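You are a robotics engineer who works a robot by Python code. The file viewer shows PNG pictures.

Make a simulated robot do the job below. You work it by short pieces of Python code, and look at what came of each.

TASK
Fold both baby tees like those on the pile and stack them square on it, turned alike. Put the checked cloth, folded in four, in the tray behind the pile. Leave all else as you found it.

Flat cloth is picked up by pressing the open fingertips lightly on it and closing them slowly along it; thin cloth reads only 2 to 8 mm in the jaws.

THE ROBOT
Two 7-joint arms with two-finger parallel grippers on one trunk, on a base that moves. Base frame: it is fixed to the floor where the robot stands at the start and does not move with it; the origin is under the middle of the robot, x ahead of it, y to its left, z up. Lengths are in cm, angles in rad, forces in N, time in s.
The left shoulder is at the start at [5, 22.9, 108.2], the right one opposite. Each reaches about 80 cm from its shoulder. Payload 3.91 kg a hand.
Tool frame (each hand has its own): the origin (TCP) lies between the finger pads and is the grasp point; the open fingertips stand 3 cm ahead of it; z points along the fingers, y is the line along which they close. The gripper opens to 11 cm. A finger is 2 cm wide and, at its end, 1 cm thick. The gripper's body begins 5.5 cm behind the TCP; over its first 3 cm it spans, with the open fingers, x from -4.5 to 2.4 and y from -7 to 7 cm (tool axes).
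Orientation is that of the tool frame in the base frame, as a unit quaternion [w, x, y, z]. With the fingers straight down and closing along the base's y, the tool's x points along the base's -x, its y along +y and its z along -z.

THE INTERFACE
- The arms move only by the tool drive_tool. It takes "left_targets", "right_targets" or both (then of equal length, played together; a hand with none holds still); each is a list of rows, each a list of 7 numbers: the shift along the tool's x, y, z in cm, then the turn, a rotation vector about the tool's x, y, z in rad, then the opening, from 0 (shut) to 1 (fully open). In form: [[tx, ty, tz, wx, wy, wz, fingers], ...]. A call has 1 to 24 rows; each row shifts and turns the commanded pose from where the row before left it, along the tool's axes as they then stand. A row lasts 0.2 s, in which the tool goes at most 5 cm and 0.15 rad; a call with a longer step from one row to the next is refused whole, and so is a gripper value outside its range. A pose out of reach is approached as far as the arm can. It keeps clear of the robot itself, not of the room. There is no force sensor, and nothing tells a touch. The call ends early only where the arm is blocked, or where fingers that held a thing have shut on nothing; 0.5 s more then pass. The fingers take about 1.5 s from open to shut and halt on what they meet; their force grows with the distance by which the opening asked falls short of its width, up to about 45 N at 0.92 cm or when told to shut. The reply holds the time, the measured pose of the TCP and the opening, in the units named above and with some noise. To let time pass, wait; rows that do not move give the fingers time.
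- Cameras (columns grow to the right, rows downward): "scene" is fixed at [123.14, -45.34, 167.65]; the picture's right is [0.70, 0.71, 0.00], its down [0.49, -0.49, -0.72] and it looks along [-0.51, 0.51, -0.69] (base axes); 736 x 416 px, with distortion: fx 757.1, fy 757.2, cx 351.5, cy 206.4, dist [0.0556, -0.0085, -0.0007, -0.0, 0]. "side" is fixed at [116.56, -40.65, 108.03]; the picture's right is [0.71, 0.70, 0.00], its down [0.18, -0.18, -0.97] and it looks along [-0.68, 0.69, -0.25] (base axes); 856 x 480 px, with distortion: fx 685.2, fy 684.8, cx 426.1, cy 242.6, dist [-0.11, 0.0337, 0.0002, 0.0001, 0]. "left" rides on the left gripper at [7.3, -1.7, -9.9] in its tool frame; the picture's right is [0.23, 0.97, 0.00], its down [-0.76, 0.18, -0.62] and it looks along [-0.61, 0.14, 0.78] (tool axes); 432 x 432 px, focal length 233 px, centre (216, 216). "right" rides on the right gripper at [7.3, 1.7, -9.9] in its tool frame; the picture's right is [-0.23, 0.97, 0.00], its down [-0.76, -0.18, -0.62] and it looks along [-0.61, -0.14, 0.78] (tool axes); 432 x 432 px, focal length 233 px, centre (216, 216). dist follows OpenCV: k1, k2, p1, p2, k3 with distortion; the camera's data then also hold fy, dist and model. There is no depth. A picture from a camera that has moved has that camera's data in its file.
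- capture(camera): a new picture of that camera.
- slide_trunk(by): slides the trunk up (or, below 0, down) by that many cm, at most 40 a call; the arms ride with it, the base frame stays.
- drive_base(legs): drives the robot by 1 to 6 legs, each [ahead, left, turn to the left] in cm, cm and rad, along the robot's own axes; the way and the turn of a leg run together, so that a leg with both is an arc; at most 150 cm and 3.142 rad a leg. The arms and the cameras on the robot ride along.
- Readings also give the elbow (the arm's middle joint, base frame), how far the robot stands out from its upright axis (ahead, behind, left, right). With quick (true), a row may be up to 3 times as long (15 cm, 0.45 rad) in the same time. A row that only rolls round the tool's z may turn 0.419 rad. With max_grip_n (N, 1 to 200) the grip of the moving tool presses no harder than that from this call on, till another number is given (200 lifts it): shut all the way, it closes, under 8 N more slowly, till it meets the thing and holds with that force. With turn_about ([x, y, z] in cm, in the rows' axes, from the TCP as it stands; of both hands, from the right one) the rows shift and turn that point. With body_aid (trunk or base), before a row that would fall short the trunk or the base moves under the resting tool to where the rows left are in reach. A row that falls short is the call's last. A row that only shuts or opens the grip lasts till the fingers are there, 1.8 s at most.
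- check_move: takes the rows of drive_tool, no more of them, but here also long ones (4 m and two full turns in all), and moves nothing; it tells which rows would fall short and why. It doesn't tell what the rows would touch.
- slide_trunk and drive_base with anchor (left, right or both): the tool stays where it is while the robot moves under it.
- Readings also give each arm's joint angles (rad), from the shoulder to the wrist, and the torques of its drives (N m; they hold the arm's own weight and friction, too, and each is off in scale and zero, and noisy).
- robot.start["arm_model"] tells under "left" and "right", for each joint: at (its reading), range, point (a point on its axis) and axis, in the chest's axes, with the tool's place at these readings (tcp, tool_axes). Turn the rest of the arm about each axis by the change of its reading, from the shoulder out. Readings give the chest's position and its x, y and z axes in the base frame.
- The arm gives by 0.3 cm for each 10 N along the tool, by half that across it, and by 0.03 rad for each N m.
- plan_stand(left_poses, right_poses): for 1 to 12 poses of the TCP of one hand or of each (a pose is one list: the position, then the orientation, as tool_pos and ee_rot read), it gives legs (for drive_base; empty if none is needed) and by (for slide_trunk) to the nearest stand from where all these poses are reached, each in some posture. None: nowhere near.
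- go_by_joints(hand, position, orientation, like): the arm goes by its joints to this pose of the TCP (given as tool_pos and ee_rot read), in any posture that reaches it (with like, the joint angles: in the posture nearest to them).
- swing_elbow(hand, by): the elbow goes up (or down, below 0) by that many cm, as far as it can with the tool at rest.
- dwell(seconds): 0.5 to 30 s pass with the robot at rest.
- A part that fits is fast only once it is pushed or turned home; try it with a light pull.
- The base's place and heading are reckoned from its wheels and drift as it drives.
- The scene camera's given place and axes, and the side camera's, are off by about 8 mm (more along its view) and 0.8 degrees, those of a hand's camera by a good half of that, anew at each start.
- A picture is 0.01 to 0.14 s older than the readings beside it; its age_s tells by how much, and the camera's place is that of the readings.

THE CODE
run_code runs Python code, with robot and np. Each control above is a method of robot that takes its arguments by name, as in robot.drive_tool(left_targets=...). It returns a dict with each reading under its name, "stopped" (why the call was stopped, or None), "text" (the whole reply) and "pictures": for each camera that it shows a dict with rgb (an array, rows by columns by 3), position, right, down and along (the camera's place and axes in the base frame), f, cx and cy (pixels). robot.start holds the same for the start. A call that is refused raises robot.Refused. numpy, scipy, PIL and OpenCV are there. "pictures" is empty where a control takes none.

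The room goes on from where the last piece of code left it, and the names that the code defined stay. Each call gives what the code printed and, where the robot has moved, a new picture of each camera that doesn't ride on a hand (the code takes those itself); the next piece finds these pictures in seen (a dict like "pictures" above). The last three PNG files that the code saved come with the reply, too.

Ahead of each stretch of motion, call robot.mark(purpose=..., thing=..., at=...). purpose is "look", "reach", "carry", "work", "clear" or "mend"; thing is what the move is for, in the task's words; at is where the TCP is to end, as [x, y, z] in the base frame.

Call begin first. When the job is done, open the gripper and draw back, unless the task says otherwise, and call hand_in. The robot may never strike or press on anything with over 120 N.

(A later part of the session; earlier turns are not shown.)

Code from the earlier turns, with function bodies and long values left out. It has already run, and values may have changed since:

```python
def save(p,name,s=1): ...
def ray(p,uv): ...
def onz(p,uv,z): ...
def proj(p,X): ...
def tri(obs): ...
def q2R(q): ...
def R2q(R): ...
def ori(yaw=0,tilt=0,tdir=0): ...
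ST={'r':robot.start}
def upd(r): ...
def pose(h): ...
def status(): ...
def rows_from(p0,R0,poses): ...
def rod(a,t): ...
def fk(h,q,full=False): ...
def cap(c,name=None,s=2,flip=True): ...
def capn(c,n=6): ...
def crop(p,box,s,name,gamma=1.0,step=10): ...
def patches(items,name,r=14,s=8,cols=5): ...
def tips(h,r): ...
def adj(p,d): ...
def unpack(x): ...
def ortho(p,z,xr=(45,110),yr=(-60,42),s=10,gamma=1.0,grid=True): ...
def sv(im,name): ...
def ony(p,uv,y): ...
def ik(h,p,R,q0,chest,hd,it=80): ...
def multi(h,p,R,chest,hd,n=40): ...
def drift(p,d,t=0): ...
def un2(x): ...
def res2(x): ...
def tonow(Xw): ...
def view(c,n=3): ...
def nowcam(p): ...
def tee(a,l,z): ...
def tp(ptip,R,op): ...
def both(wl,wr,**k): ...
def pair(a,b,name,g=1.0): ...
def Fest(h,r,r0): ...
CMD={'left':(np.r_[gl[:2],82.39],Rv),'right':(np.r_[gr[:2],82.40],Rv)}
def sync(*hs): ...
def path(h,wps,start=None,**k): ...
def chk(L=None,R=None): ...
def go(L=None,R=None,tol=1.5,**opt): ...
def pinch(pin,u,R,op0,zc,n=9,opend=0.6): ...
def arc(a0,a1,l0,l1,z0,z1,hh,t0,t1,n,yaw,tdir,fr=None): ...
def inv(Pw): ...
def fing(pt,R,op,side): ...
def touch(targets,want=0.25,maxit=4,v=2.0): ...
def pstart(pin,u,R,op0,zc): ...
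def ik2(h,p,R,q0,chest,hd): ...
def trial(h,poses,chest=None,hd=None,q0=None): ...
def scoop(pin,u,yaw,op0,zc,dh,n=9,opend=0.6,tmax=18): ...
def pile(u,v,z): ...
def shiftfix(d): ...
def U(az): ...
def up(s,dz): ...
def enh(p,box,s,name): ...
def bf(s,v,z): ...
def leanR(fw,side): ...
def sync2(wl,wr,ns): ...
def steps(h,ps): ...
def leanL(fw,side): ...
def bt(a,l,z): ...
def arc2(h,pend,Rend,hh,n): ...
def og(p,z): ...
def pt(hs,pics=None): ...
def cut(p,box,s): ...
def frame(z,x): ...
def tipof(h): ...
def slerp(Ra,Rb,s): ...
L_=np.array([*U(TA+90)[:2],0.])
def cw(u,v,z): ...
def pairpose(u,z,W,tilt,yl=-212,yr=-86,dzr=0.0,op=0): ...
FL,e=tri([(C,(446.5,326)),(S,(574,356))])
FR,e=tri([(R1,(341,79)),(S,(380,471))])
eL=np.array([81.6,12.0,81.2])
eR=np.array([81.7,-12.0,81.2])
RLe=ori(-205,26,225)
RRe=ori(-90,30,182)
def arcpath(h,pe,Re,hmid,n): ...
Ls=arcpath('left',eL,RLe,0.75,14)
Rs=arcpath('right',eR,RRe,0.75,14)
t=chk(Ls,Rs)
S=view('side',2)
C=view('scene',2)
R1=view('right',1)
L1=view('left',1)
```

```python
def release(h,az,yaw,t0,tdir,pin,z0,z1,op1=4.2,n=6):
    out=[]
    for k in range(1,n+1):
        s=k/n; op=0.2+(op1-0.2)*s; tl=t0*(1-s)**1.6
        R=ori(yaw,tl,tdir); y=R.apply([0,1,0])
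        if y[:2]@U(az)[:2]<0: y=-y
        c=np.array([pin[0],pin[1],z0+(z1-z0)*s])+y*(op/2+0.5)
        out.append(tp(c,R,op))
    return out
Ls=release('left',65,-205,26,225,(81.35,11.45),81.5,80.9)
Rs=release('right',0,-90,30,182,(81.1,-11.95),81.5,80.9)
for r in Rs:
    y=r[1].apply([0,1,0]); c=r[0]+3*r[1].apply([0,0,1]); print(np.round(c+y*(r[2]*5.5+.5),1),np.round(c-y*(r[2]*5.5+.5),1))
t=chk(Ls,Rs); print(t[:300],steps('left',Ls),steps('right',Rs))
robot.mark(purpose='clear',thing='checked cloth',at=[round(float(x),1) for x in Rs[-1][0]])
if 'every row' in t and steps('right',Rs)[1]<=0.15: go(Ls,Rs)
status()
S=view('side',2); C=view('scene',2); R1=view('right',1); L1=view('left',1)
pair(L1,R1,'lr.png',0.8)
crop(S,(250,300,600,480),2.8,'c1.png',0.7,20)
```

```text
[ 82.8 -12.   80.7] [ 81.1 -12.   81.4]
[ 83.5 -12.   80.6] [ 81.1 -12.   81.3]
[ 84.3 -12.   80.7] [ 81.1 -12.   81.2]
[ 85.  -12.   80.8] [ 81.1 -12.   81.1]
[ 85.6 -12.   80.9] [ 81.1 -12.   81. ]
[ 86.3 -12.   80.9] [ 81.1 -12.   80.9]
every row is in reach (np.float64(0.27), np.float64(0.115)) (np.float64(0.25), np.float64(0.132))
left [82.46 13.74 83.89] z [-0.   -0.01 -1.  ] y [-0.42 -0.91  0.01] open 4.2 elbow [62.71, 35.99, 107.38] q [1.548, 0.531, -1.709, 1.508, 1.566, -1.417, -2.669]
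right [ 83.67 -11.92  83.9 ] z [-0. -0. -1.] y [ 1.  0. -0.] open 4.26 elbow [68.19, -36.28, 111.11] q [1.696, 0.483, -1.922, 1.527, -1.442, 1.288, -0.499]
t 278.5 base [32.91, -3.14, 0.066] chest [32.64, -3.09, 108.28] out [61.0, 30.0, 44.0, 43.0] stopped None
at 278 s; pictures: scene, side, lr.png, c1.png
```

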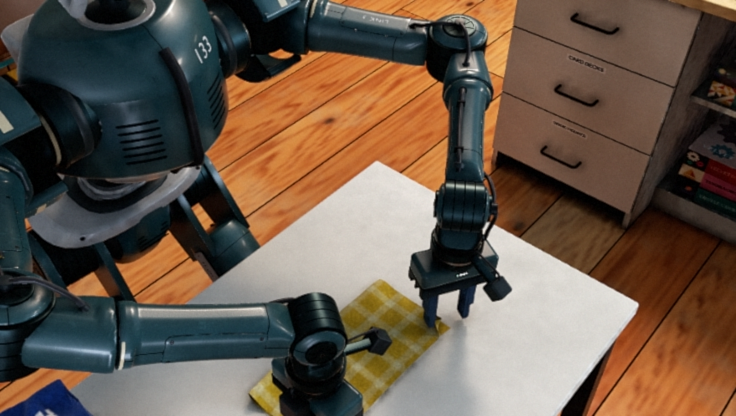

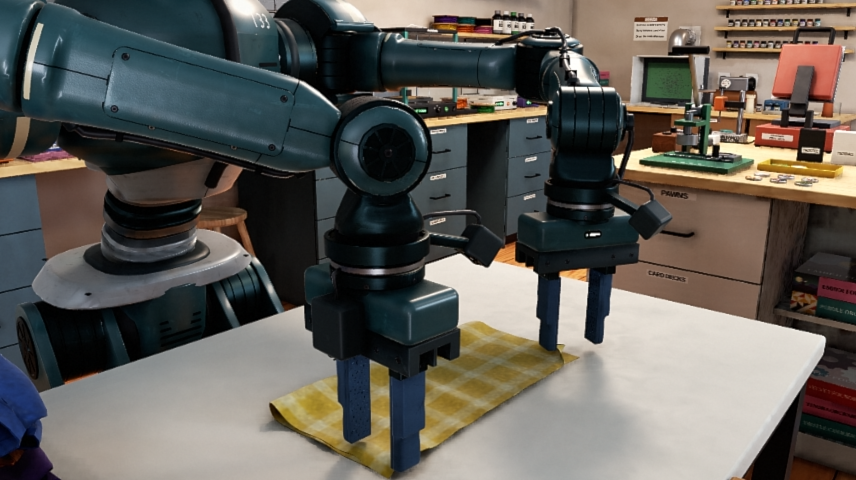

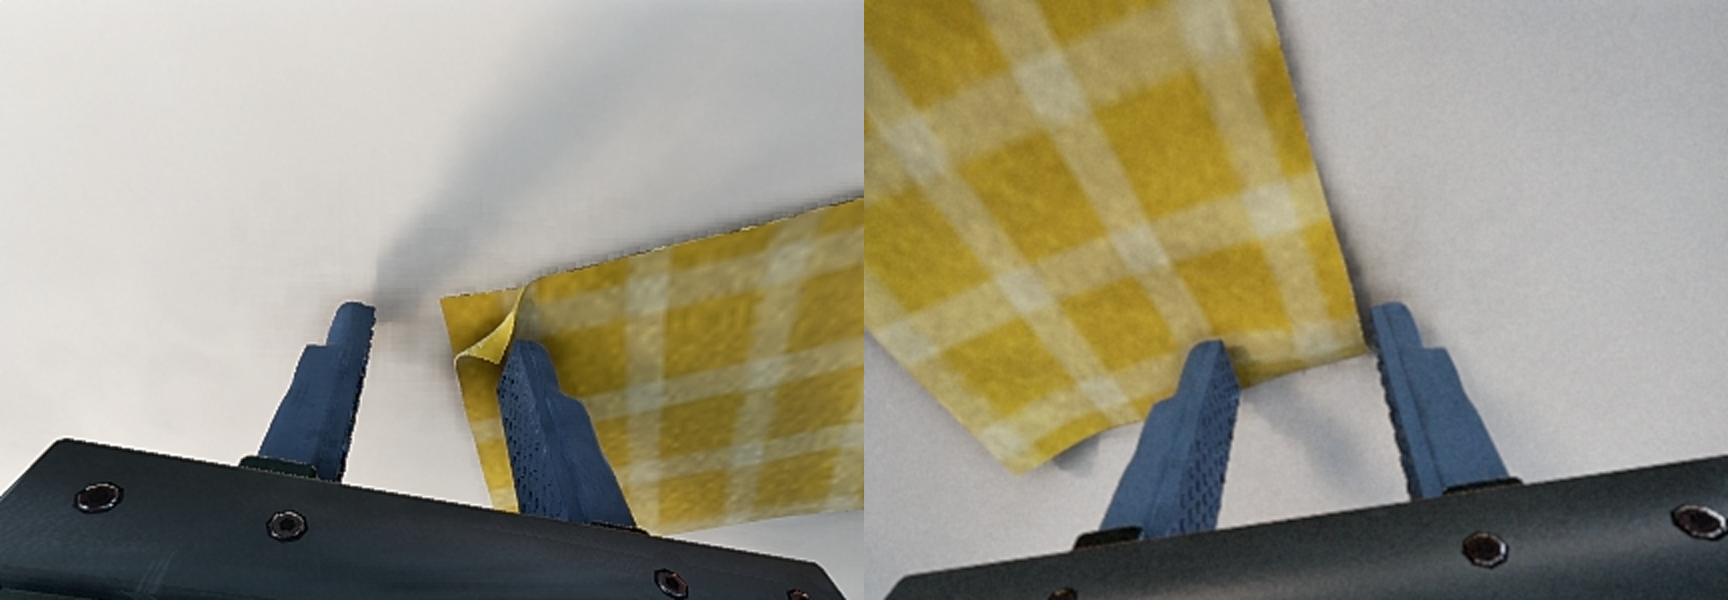

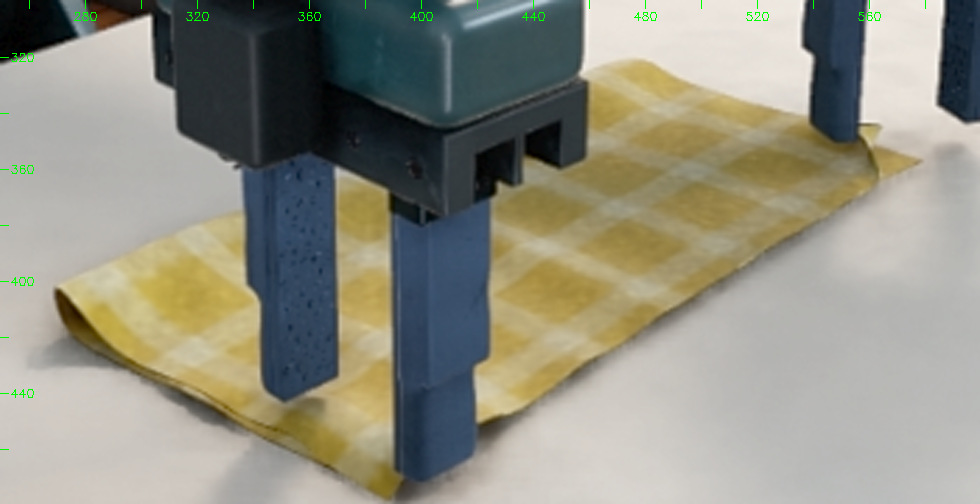

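```python
c0=tipof('left'); Rl=CMD['left'][1]; u=np.array([*U(52)[:2],0])
pinE=np.array([77.0,10.3])
stE,rowsE=scoop(pinE,U(94),-176,4.6,80.2,0.4)
robot.mark(purpose='work',thing='checked cloth',at=[round(float(x),1) for x in up(stE,5)[0]])
def at(p,z): return np.array([p[0],p[1],z])
Ls=[tp(at(c0,80.45),Rl,4.2),tp(at(c0+u*0.8,80.3),Rl,4.2),tp(at(c0+u*1.6,80.25),Rl,4.2),tp(at(c0+u*2.3,80.2),Rl,4.2),tp(at(c0+u*2.8,80.2),Rl,4.2),tp(at(c0+u*3.0,81.2),Rl,4.2)]
Ls+=path('left',[tp(at(c0+u*2.2,84.5),ori(-198),4.4),up(stE,6)],start=Ls[-1][:2],g0=Ls[-1][2],v=2.2)
r0=tipof('right')
Rs=path('right',[tp(at(r0,85),ori(-90),4.3),tp(np.array([80,-30,101.]),ori(-176),5.5)],n=len(Ls)+3)
Ls+=[Ls[-1]]*(len(Rs)-len(Ls))
t=chk(Ls,Rs); print(len(Ls),len(Rs),t[:300],steps('left',Ls),steps('right',Rs))
if 'every row' in t and steps('right',Rs)[1]<=0.15: go(Ls,Rs)
status()
S=view('side',3); C=view('scene',3); R1=view('right',1); L1=view('left',3)
sv(ortho(L1,79.9,(64,90),(-6,20),30,0.9),'o1.png')
crop(S,(250,300,600,480),2.8,'c1.png',0.7,20)
sv(ortho(C,79.9,(62,92),(-20,20),22,0.9),'o2.png')
```

```text
16 16 every row is in reach (np.float64(1.84), np.float64(0.094)) (np.float64(2.68), np.float64(0.109))
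left [76.79 12.79 89.05] z [ 0.   -0.07 -1.  ] y [ 0.07 -0.99  0.07] open 4.5 elbow [60.4, 39.19, 110.19] q [1.66, 0.658, -1.689, 1.796, 1.658, -1.429, -2.012]
right [ 79.96 -29.96 103.98] z [-0. -0. -1.] y [ 0.07 -1.   -0.  ] open 5.46 elbow [56.89, -48.79, 118.79] q [2.192, 0.963, -1.937, 1.684, -1.213, 1.688, 0.679]
t 282.1 base [32.91, -3.14, 0.066] chest [32.63, -3.09, 108.21] out [55.0, 30.0, 47.0, 54.0] stopped None
at 282 s; pictures: scene, side, o1.png, c1.png, o2.png
```

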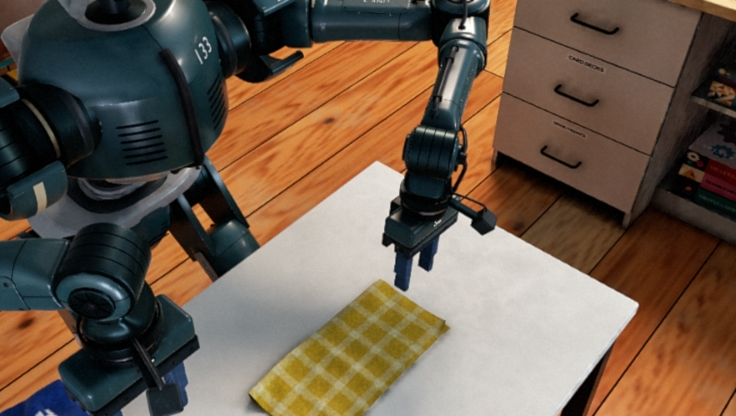

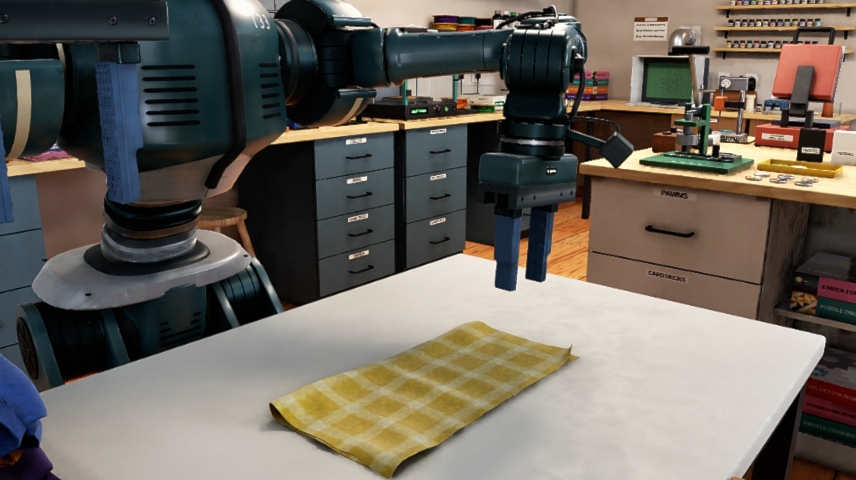

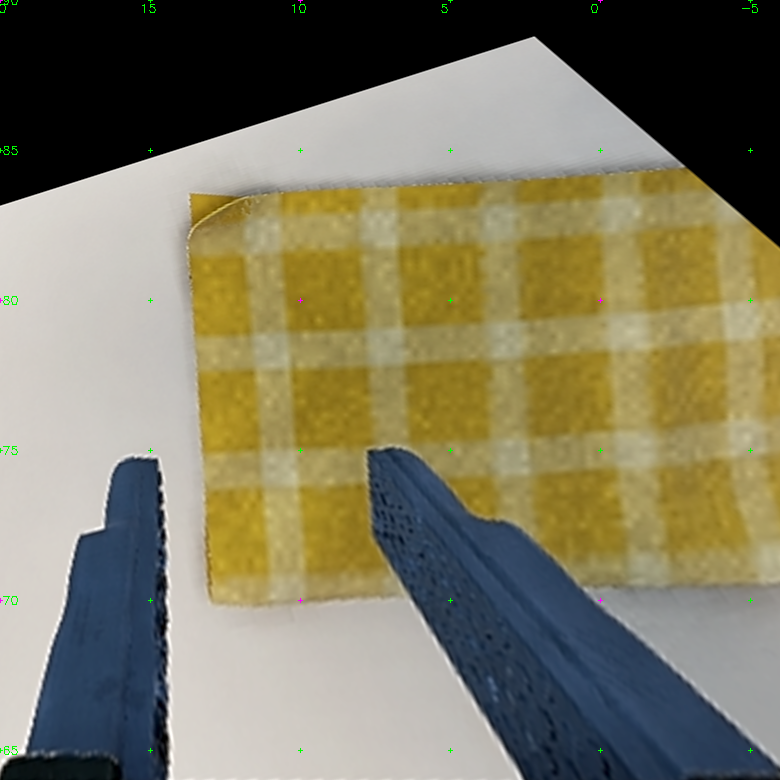

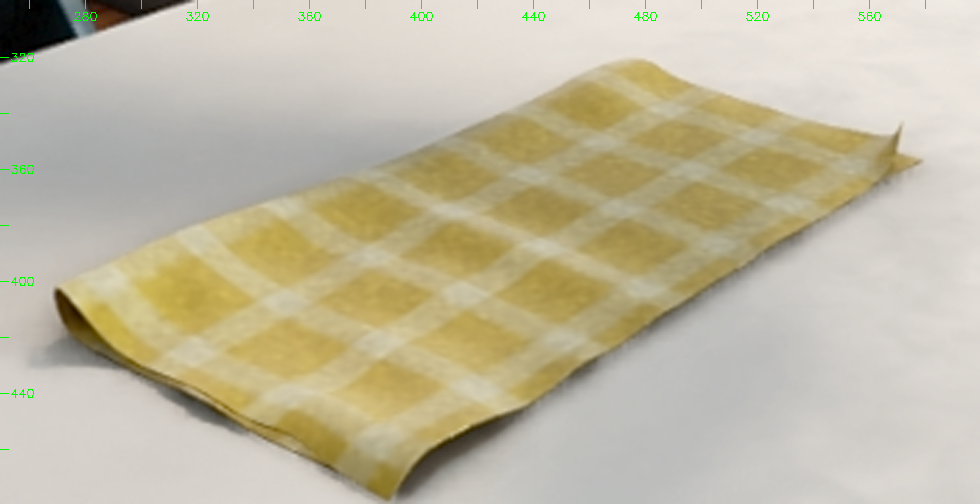

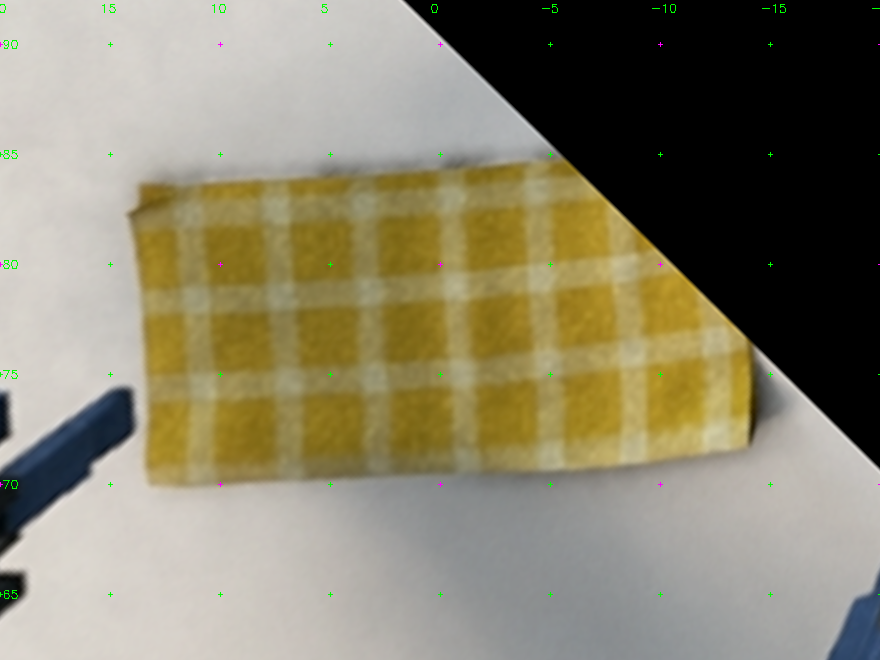

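```python
pinE=np.array([77.0,10.45])
stE,rowsE=scoop(pinE,U(94),-176,4.4,80.0,0.35)
def foldarc(p0,R0,pe,Re,hh,n,Rmid=None):
    out=[]
    for k in range(1,n+1):
        s=k/n; s=0.5*s+0.5*(3*s*s-2*s**3); th=np.pi*s
        f=0.75*(1-np.cos(th))/2+0.25*s
        p=p0+(pe-p0)*f; p[2]=p0[2]+(pe[2]-p0[2])*s+hh*np.sin(th)
        out.append(tp(p,slerp(R0,Re,s),0))
    return out
p0=rowsE[-1][0]+3*rowsE[-1][1].apply([0,0,1]); print(p0)
for tl,td in ((15,94),(24,80),(28,70),(22,94)):
    F=foldarc(p0,rowsE[-1][1],np.array([78.4,-11.1,81.4]),ori(-176,tl,td),9,16)
    print(tl,td); trial('left',F[3::4])
    print(chk([stE,rowsE[-1]]+F,None)[:300])
```

```text
[76.98 10.74 79.93]
15 94
left [77.1  8.4 88.6] err 0.0 margin 0.57 [ 1.57  0.57 -1.6   1.76  1.61 -1.43 -1.95] elb [ 62.  37. 108.]
left [77.7 -0.2 92.7] err 0.0 margin 0.47 [ 1.73  0.22 -1.67  1.54  1.73 -1.53 -1.84] elb [ 66.  27. 113.]
left [78.3 -8.9 89.4] err 0.0 margin 0.25 [ 1.67 -0.15 -1.71  1.17  1.68 -1.63 -1.84] elb [ 67.  16. 111.]
left [ 78.5 -11.9  84.3] err 0.0 margin 0.06 [ 1.52 -0.34 -1.71  0.9   1.53 -1.69 -1.9 ] elb [ 65.  10. 106.]
every row is in reach
24 80
left [77.1  8.3 88.6] err 0.0 margin 0.57 [ 1.59  0.56 -1.62  1.77  1.59 -1.44 -1.92] elb [ 62.  37. 109.]
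left [77.6 -0.5 92.7] err 0.0 margin 0.46 [ 1.77  0.18 -1.72  1.54  1.7  -1.55 -1.79] elb [ 66.  26. 114.]
left [78.  -9.2 89.3] err 0.0 margin 0.18 [ 1.7  -0.22 -1.76  1.14  1.63 -1.68 -1.8 ] elb [ 66.  13. 112.]
left [ 78.2 -12.3  84.1] err 2.8 margin 0.00 [ 1.49 -0.4  -1.74  0.83  1.39 -1.78 -1.88] elb [ 65.   8. 106.]
left hand would fall short: row 18 (row 18: joint 2 at its end (1 is at the shoulder); short by 0.7 cm and 0.017 rad; no clear posture reaches the last pose from here; it does with the base 10.0 cm ahead and 0.0 to the left; it does with the tool turned by [0.017, -0.244, -0.105] rad about the base 
28 70
left [77.   8.3 88.6] err 0.0 margin 0.57 [ 1.6   0.56 -1.63  1.79  1.57 -1.43 -1.91] elb [ 62.  37. 109.]
left [77.4 -0.5 92.6] err 0.0 margin 0.47 [ 1.79  0.17 -1.73  1.58  1.67 -1.54 -1.76] elb [ 66.  25. 115.]
left [77.8 -9.3 89.3] err 0.0 margin 0.17 [ 1.71 -0.24 -1.79  1.19  1.58 -1.67 -1.74] elb [ 66.  13. 112.]
left [ 77.9 -12.4  84. ] err 3.3 margin 0.00 [ 1.49 -0.4  -1.76  0.89  1.31 -1.8  -1.81] elb [ 65.   8. 106.]
left hand would fall short: row 18 (row 18: joint 2 at its end (1 is at the shoulder); short by 1.0 cm and 0.017 rad; no clear posture reaches the last pose from here; it does with the base 10.0 cm ahead and 0.0 to the left; it does with the tool turned by [0.035, -0.227, -0.105] rad about the base 
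22 94
left [77.1  8.3 88.6] err 0.0 margin 0.56 [ 1.59  0.55 -1.61  1.75  1.61 -1.44 -1.94] elb [ 62.  36. 109.]
left [77.7 -0.4 92.7] err 0.0 margin 0.44 [ 1.76  0.18 -1.7   1.5   1.74 -1.57 -1.83] elb [ 66.  26. 114.]
left [78.3 -9.2 89.4] err 0.0 margin 0.17 [ 1.68 -0.23 -1.74  1.07  1.68 -1.7  -1.86] elb [ 66.  13. 111.]
left [ 78.5 -12.2  84.2] err 4.4 margin 0.00 [ 1.48 -0.4  -1.7   0.72  1.44 -1.8  -1.97] elb [ 65.   8. 105.]
left hand would fall short: row 17, 18 (row 17: joint 2 at its end (1 is at the shoulder); short by 0.4 cm and 0.0 rad; no clear posture reaches the last pose from here; it does with the base 10.0 cm ahead and 0.0 to the left; it does with the tool turned by [0.017, -0.244, -0.105] rad about the bas
at 282 s; pictures: scene, side
```

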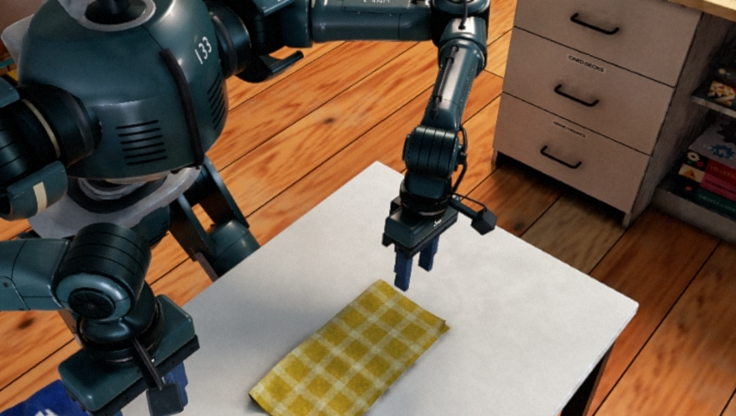

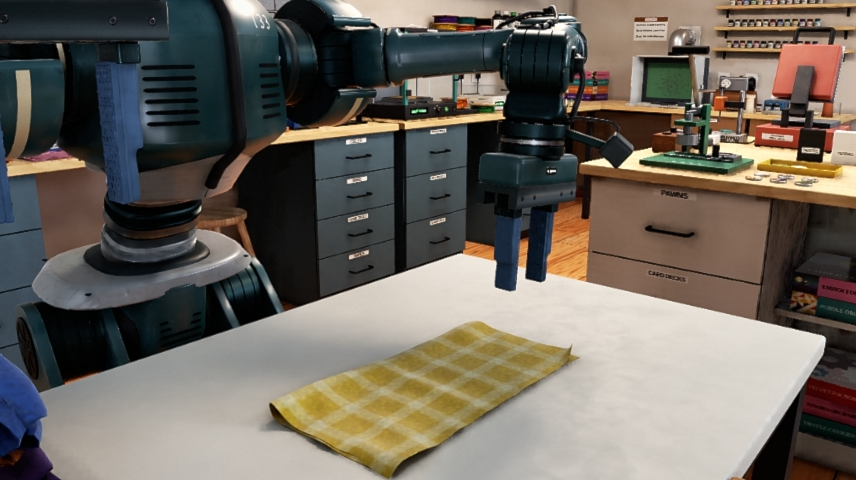

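```python
robot.mark(purpose='reach',thing='checked cloth',at=[round(float(x),1) for x in rowsE[-1][0]])
R=path('left',[up(stE,1.0)],v=2.0)+[up(stE,0.3),stE]
go(R+rowsE,None,max_grip_n=25)
status()
S=view('side',2); L1=view('left',2)
crop(L1,(100,60,340,260),4,'c2.png',0.8,20)
crop(S,(420,280,620,400),4.5,'c1.png',0.7,20)
```

```text
left [76.93 11.41 83.1 ] z [ 0.02 -0.22 -0.98] y [ 0.07 -0.97  0.22] open 0.3 elbow [59.7, 40.11, 105.98] q [1.492, 0.693, -1.679, 1.785, 1.583, -1.23, -2.059]
right [ 79.92 -30.   103.97] z [ 0.  0. -1.] y [ 0.07 -1.    0.  ] open 5.46 elbow [56.89, -48.79, 118.79] q [2.19, 0.965, -1.937, 1.686, -1.213, 1.688, 0.677]
t 286.0 base [32.91, -3.14, 0.066] chest [32.6, -3.1, 108.21] out [55.0, 30.0, 48.0, 54.0] stopped None
at 286 s; pictures: scene, side, c2.png, c1.png
```

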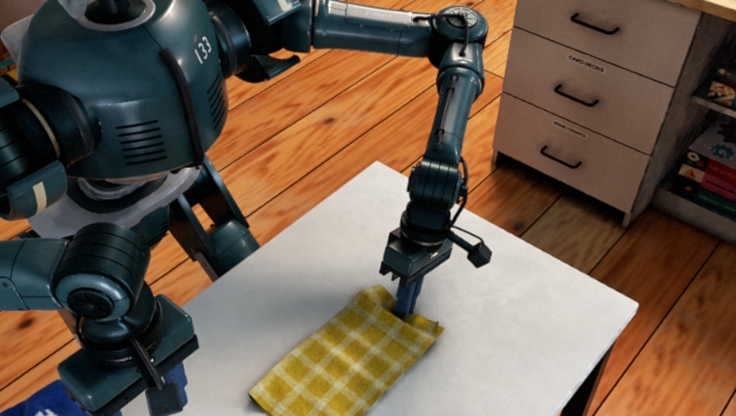

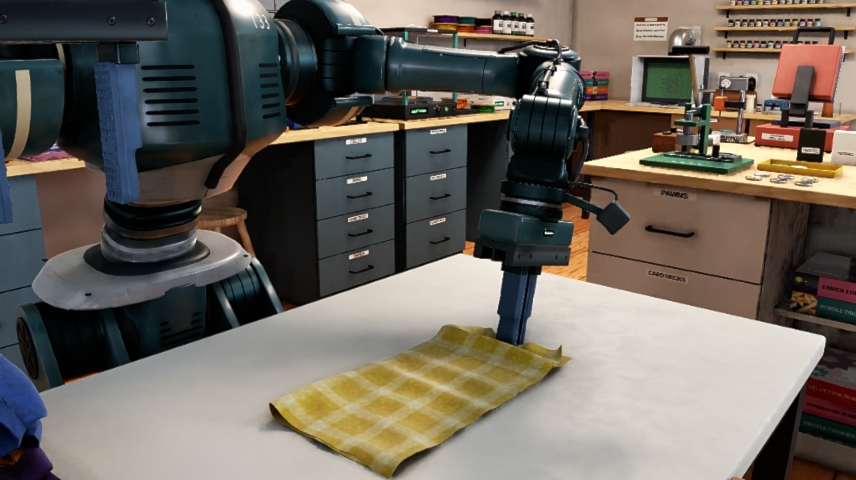

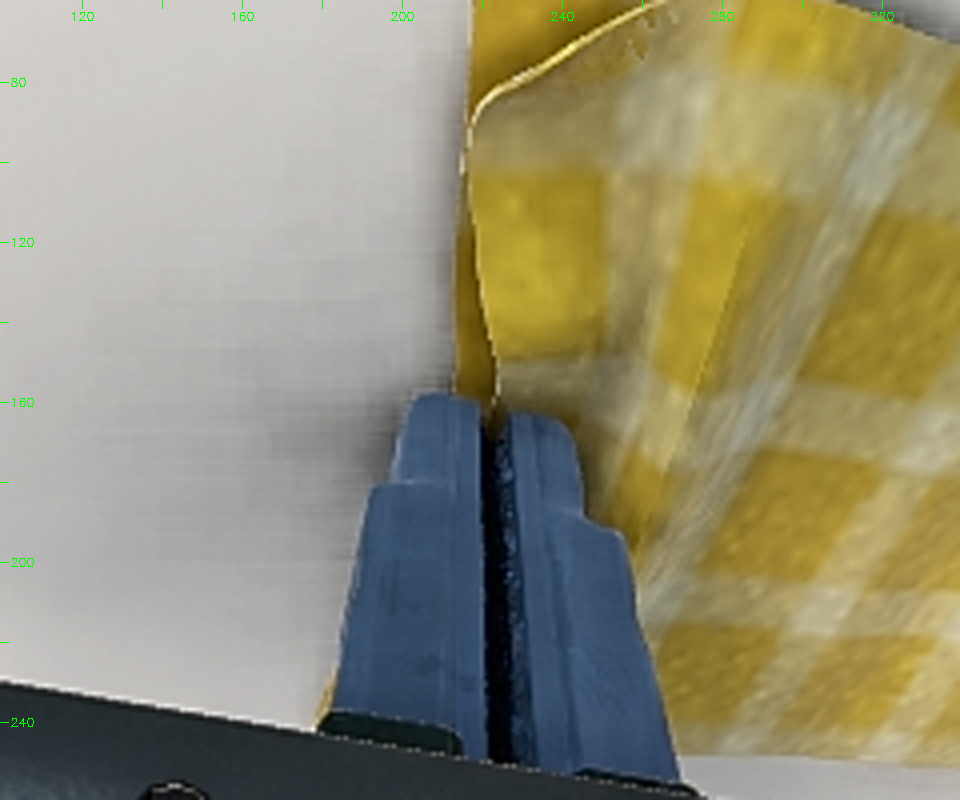

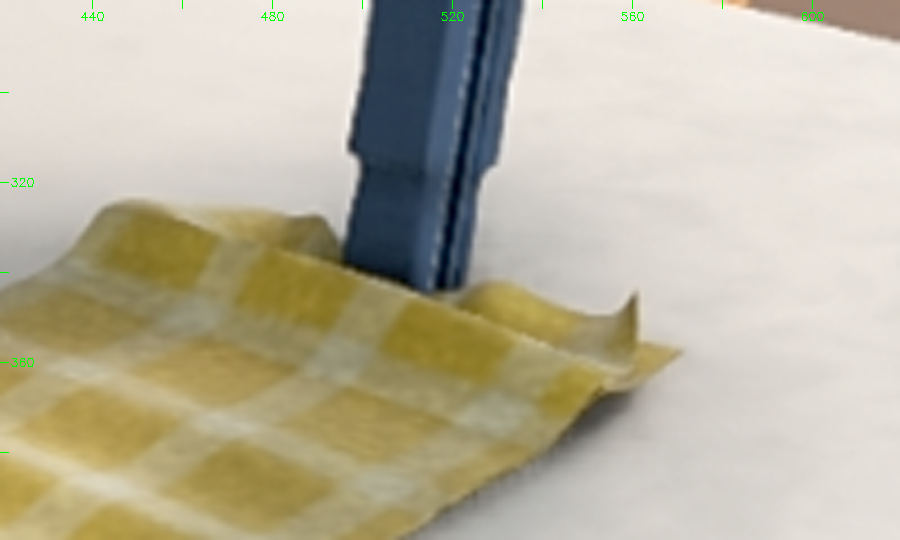

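```python
robot.mark(purpose='work',thing='checked cloth',at=[78.5,-13.0,84.3])
c0=tipof('left'); R0=CMD['left'][1]
Ls=[tp(c0+np.array([0,0.0,0.8]),R0,0),tp(c0+np.array([0,-0.1,2.0]),R0,0),tp(c0+np.array([0.03,-0.4,3.4]),ori(-176,11,-86),0),tp(c0+np.array([0.06,-0.9,4.8]),ori(-176,9,-86),0)]
go(Ls,None)
status()
S=view('side',2); L1=view('left',2)
crop(L1,(100,20,340,260),3.5,'c2.png',0.8,20)
crop(S,(420,260,620,400),4.5,'c1.png',0.7,20)
```

```text
left [76.97 10.24 87.71] z [ 0.01 -0.16 -0.99] y [ 0.07 -0.98  0.16] open 0.15 elbow [60.9, 38.69, 108.81] q [1.599, 0.637, -1.662, 1.787, 1.644, -1.347, -2.0]
right [ 79.96 -29.98 103.95] z [-0. -0. -1.] y [ 0.07 -1.   -0.  ] open 5.46 elbow [56.89, -48.79, 118.79] q [2.19, 0.965, -1.937, 1.686, -1.215, 1.686, 0.677]
t 287.4 base [32.91, -3.14, 0.066] chest [32.63, -3.09, 108.24] out [55.0, 30.0, 46.0, 54.0] stopped None
at 288 s; pictures: scene, side, c2.png, c1.png
```

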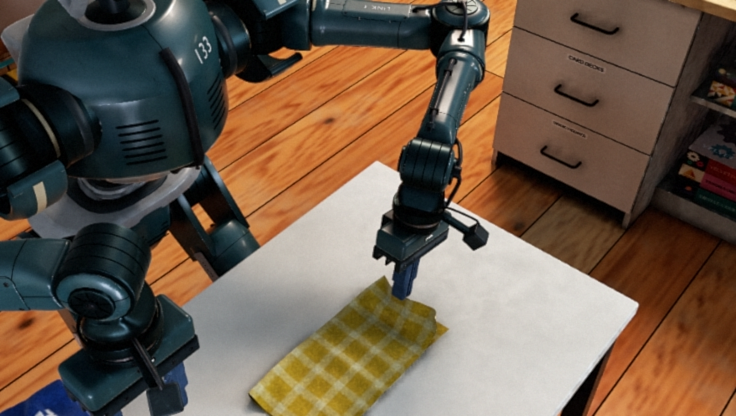

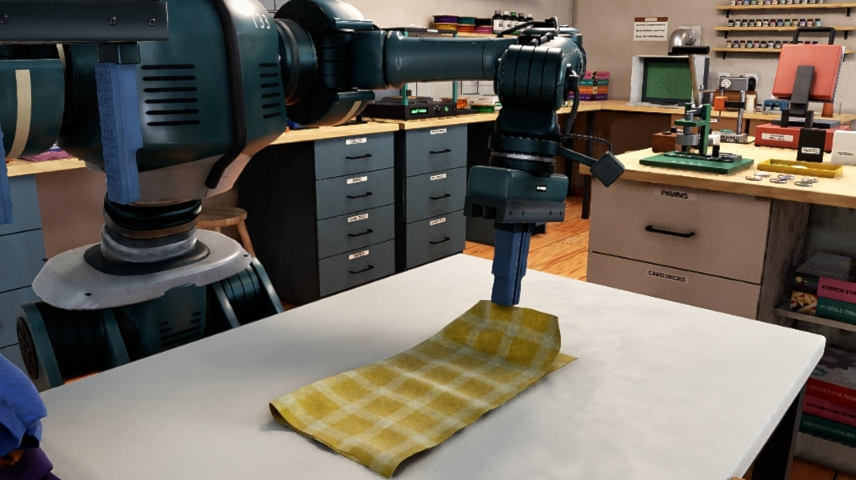

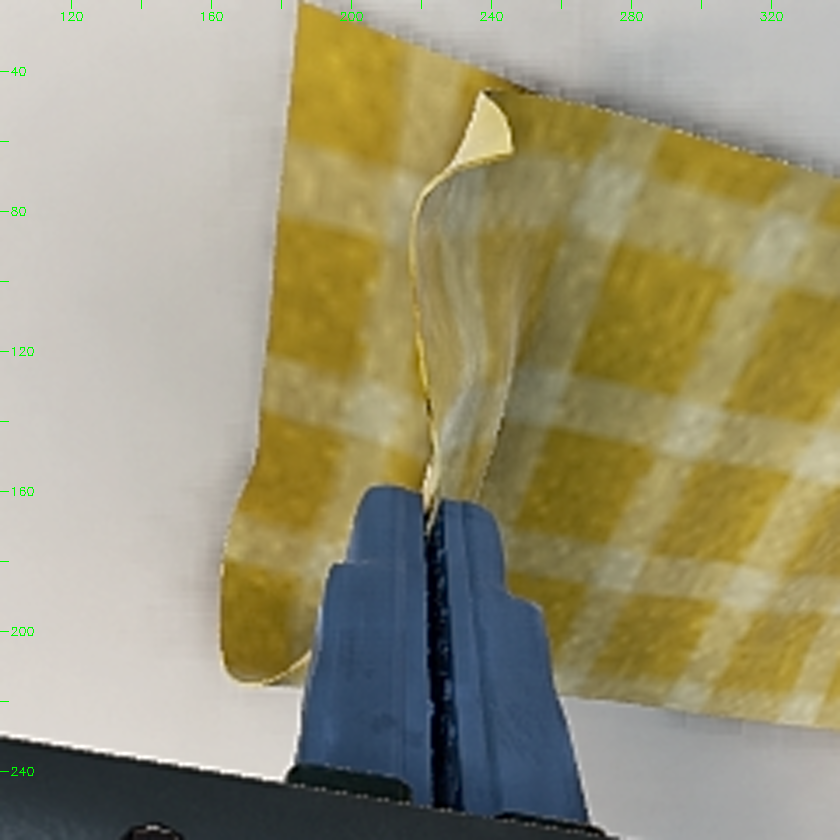

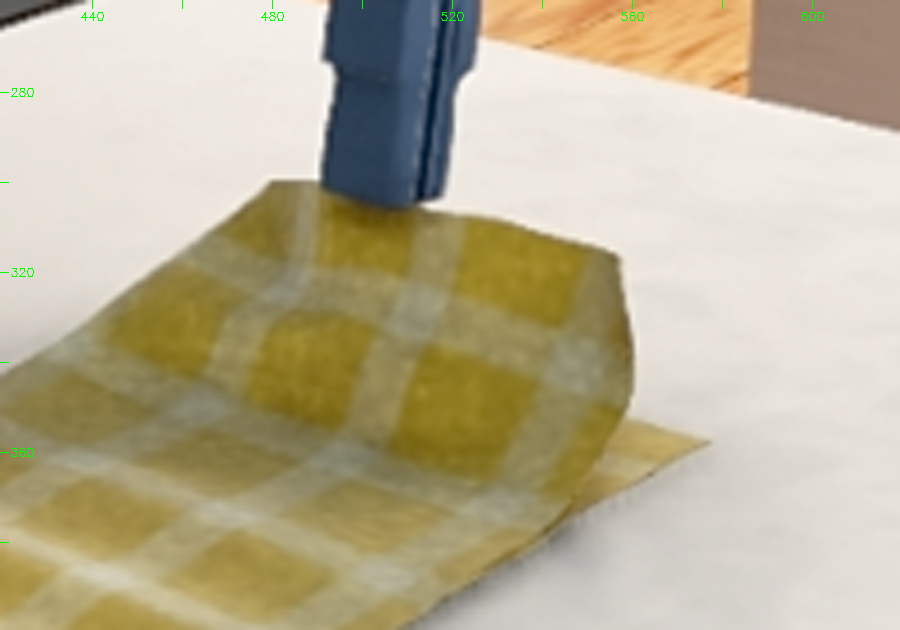

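```python
S=view('side',5); R1=view('right',3); C=view('scene',3)
crop(S,(260,385,420,480),6,'c1.png',0.7,10)
sv(ortho(R1,80,(66,90),(-22,2),30,0.7),'o1.png')
for uv in [(272,403),(277,415),(295,428),(305,434),(315,440),(330,447),(345,455),(360,462),(388,477)]:
    # intersect with the plane of the right end
    p1=onz(S,uv,79.5)[0]; d=p1-S['position']; n=L_; t_=((np.array([78.6,-13.6,0])-S['position'])@n)/(d@n)
    print(uv,np.round(S['position']+t_*d,2))
```

```text
(272, 403) [ 72.18 -14.07  80.79]
(277, 415) [ 72.76 -14.03  79.9 ]
(295, 428) [ 75.07 -13.86  79.59]
(305, 434) [ 76.32 -13.77  79.53]
(315, 440) [ 77.52 -13.68  79.48]
(330, 447) [ 79.29 -13.55  79.58]
(345, 455) [ 80.96 -13.43  79.58]
(360, 462) [ 82.58 -13.31  79.67]
(388, 477) [ 85.42 -13.1   79.65]
at 288 s; pictures: c1.png, o1.png
```

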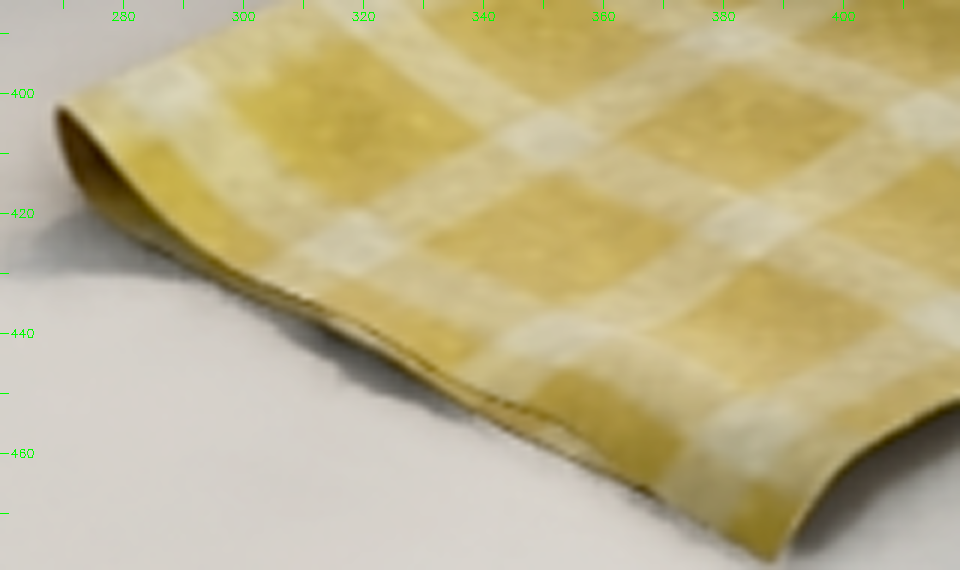

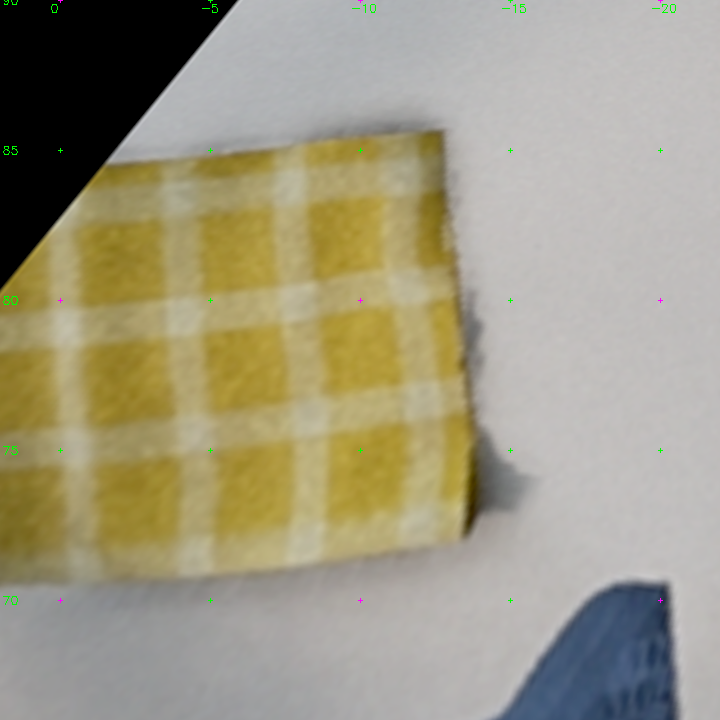

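```python
robot.mark(purpose='mend',thing='checked cloth',at=[76.8,13.2,83.6])
Rv=ori(-176,10,-86)
w=[tp(np.array([76.9,11.9,83.0]),Rv,0),tp(np.array([76.85,13.05,80.7]),ori(-176,14,-86),0)]
Ls=path('left',w,v=1.3)
go(Ls,None)
status()
S=view('side',2); L1=view('left',2)
crop(L1,(100,0,340,260),3.5,'c2.png',0.8,20)
crop(S,(420,280,620,400),4.5,'c1.png',0.7,20)
```

```text
left [76.78 13.7  83.75] z [ 0.02 -0.24 -0.97] y [ 0.07 -0.97  0.24] open 0.15 elbow [58.2, 41.8, 106.3] q [1.494, 0.766, -1.665, 1.805, 1.611, -1.232, -2.124]
right [ 79.94 -30.   103.96] z [ 0.  0. -1.] y [ 0.07 -1.    0.  ] open 5.46 elbow [56.89, -48.79, 118.79] q [2.19, 0.965, -1.937, 1.686, -1.215, 1.686, 0.677]
t 289.1 base [32.91, -3.14, 0.066] chest [32.61, -3.11, 108.25] out [55.0, 30.0, 50.0, 54.0] stopped None
at 289 s; pictures: scene, side, c2.png, c1.png
```

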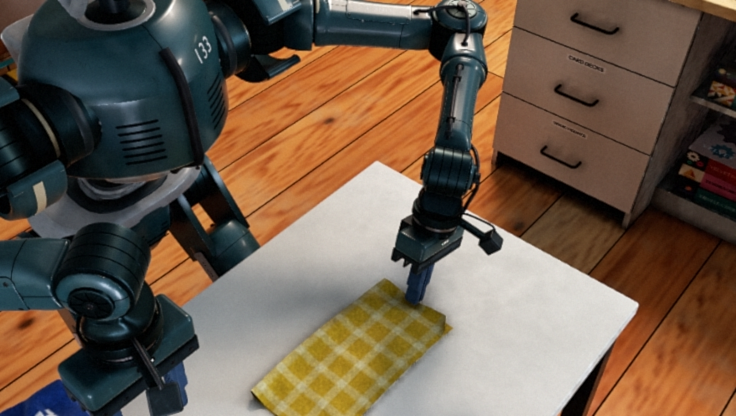

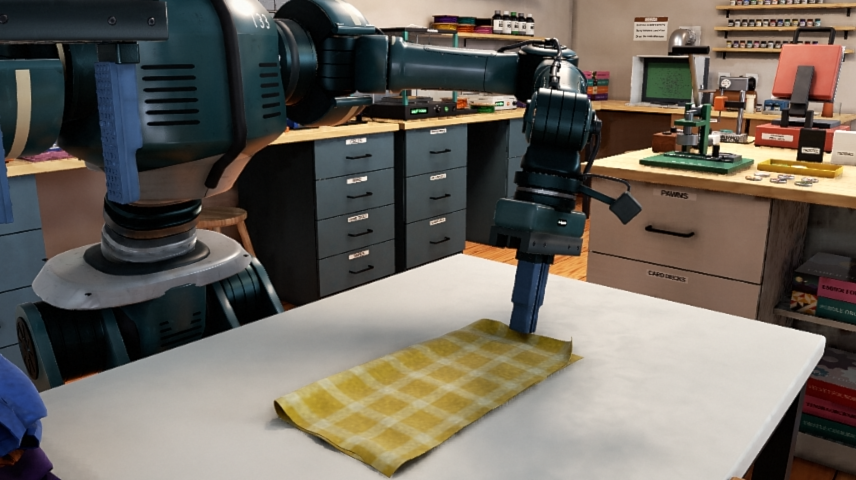

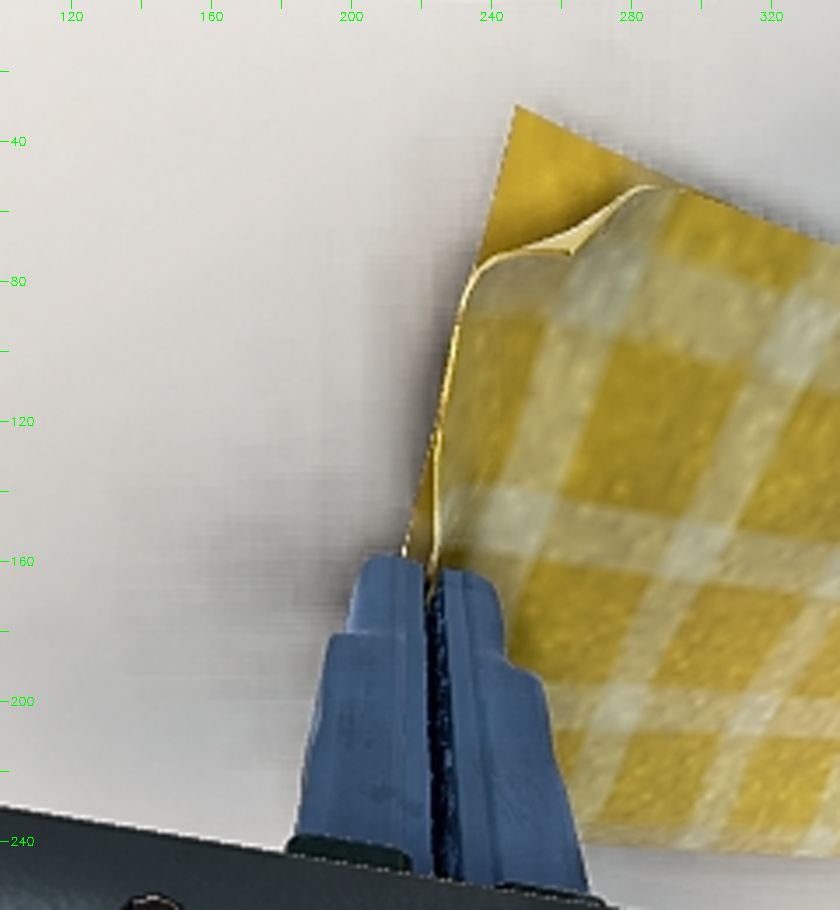

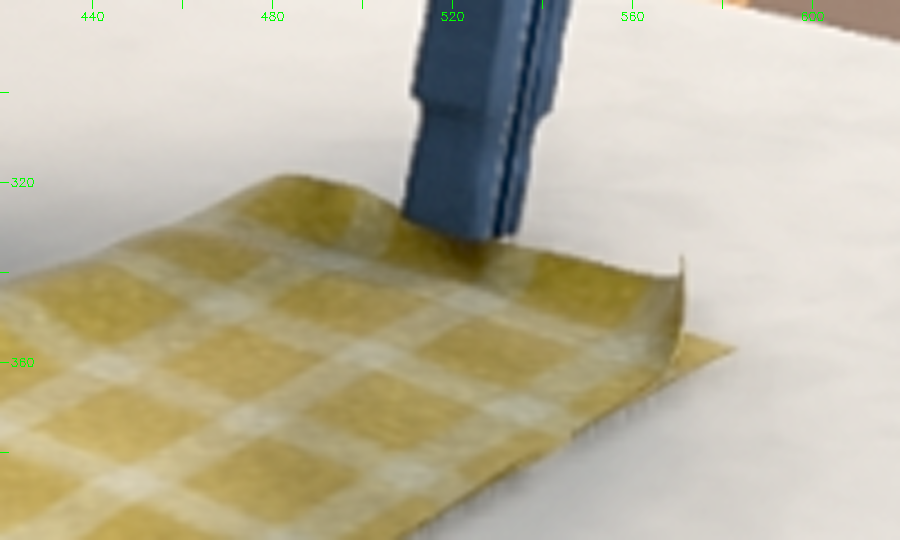

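```python
c0=tipof('left'); R0=CMD['left'][1]
pinE=np.array([78.2,-9.9])
stE,rowsE=scoop(pinE,U(-86),-176,4.6,80.0,0.2)
robot.mark(purpose='mend',thing='checked cloth',at=[round(float(x),1) for x in stE[0]])
Ls=[tp(c0+np.array([0,0.1,0.1]),R0,1.2),tp(c0+np.array([0,0.2,0.4]),R0,2.0)]
Ls+=path('left',[tp(c0+np.array([0,0,4.5]),ori(-176,10,-86),3),tp(np.array([77.6,-2,86.5]),ori(-176),4.2),up(stE,4.5)],start=Ls[-1][:2],g0=Ls[-1][2],v=3.2)
t=chk(Ls,None); print(len(Ls),t[:200])
if 'every row' in t: go(Ls,None)
status()
S=view('side',4); L1=view('left',3); C=view('scene',3)
sv(ortho(L1,79.9,(68,90),(-20,2),32,0.8),'o1.png')
crop(S,(260,385,420,480),6,'c1.png',0.7,10)
sv(ortho(C,79.9,(62,92),(-20,20),22,0.9),'o2.png')
```

```text
13 every row is in reach
left [ 78.28 -12.37  87.46] z [-0.01  0.04 -1.  ] y [ 0.07 -1.   -0.04] open 4.44 elbow [66.5, 14.39, 109.29] q [1.609, -0.188, -1.695, 1.117, 1.658, -1.506, -1.847]
right [ 79.96 -29.97 103.97] z [-0. -0. -1.] y [ 0.07 -1.   -0.  ] open 5.46 elbow [56.91, -48.82, 118.89] q [2.189, 0.965, -1.937, 1.688, -1.215, 1.686, 0.677]
t 292.2 base [32.91, -3.14, 0.066] chest [32.64, -3.09, 108.34] out [55.0, 30.0, 30.0, 54.0] stopped None
at 292 s; pictures: scene, side, o1.png, c1.png, o2.png
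```

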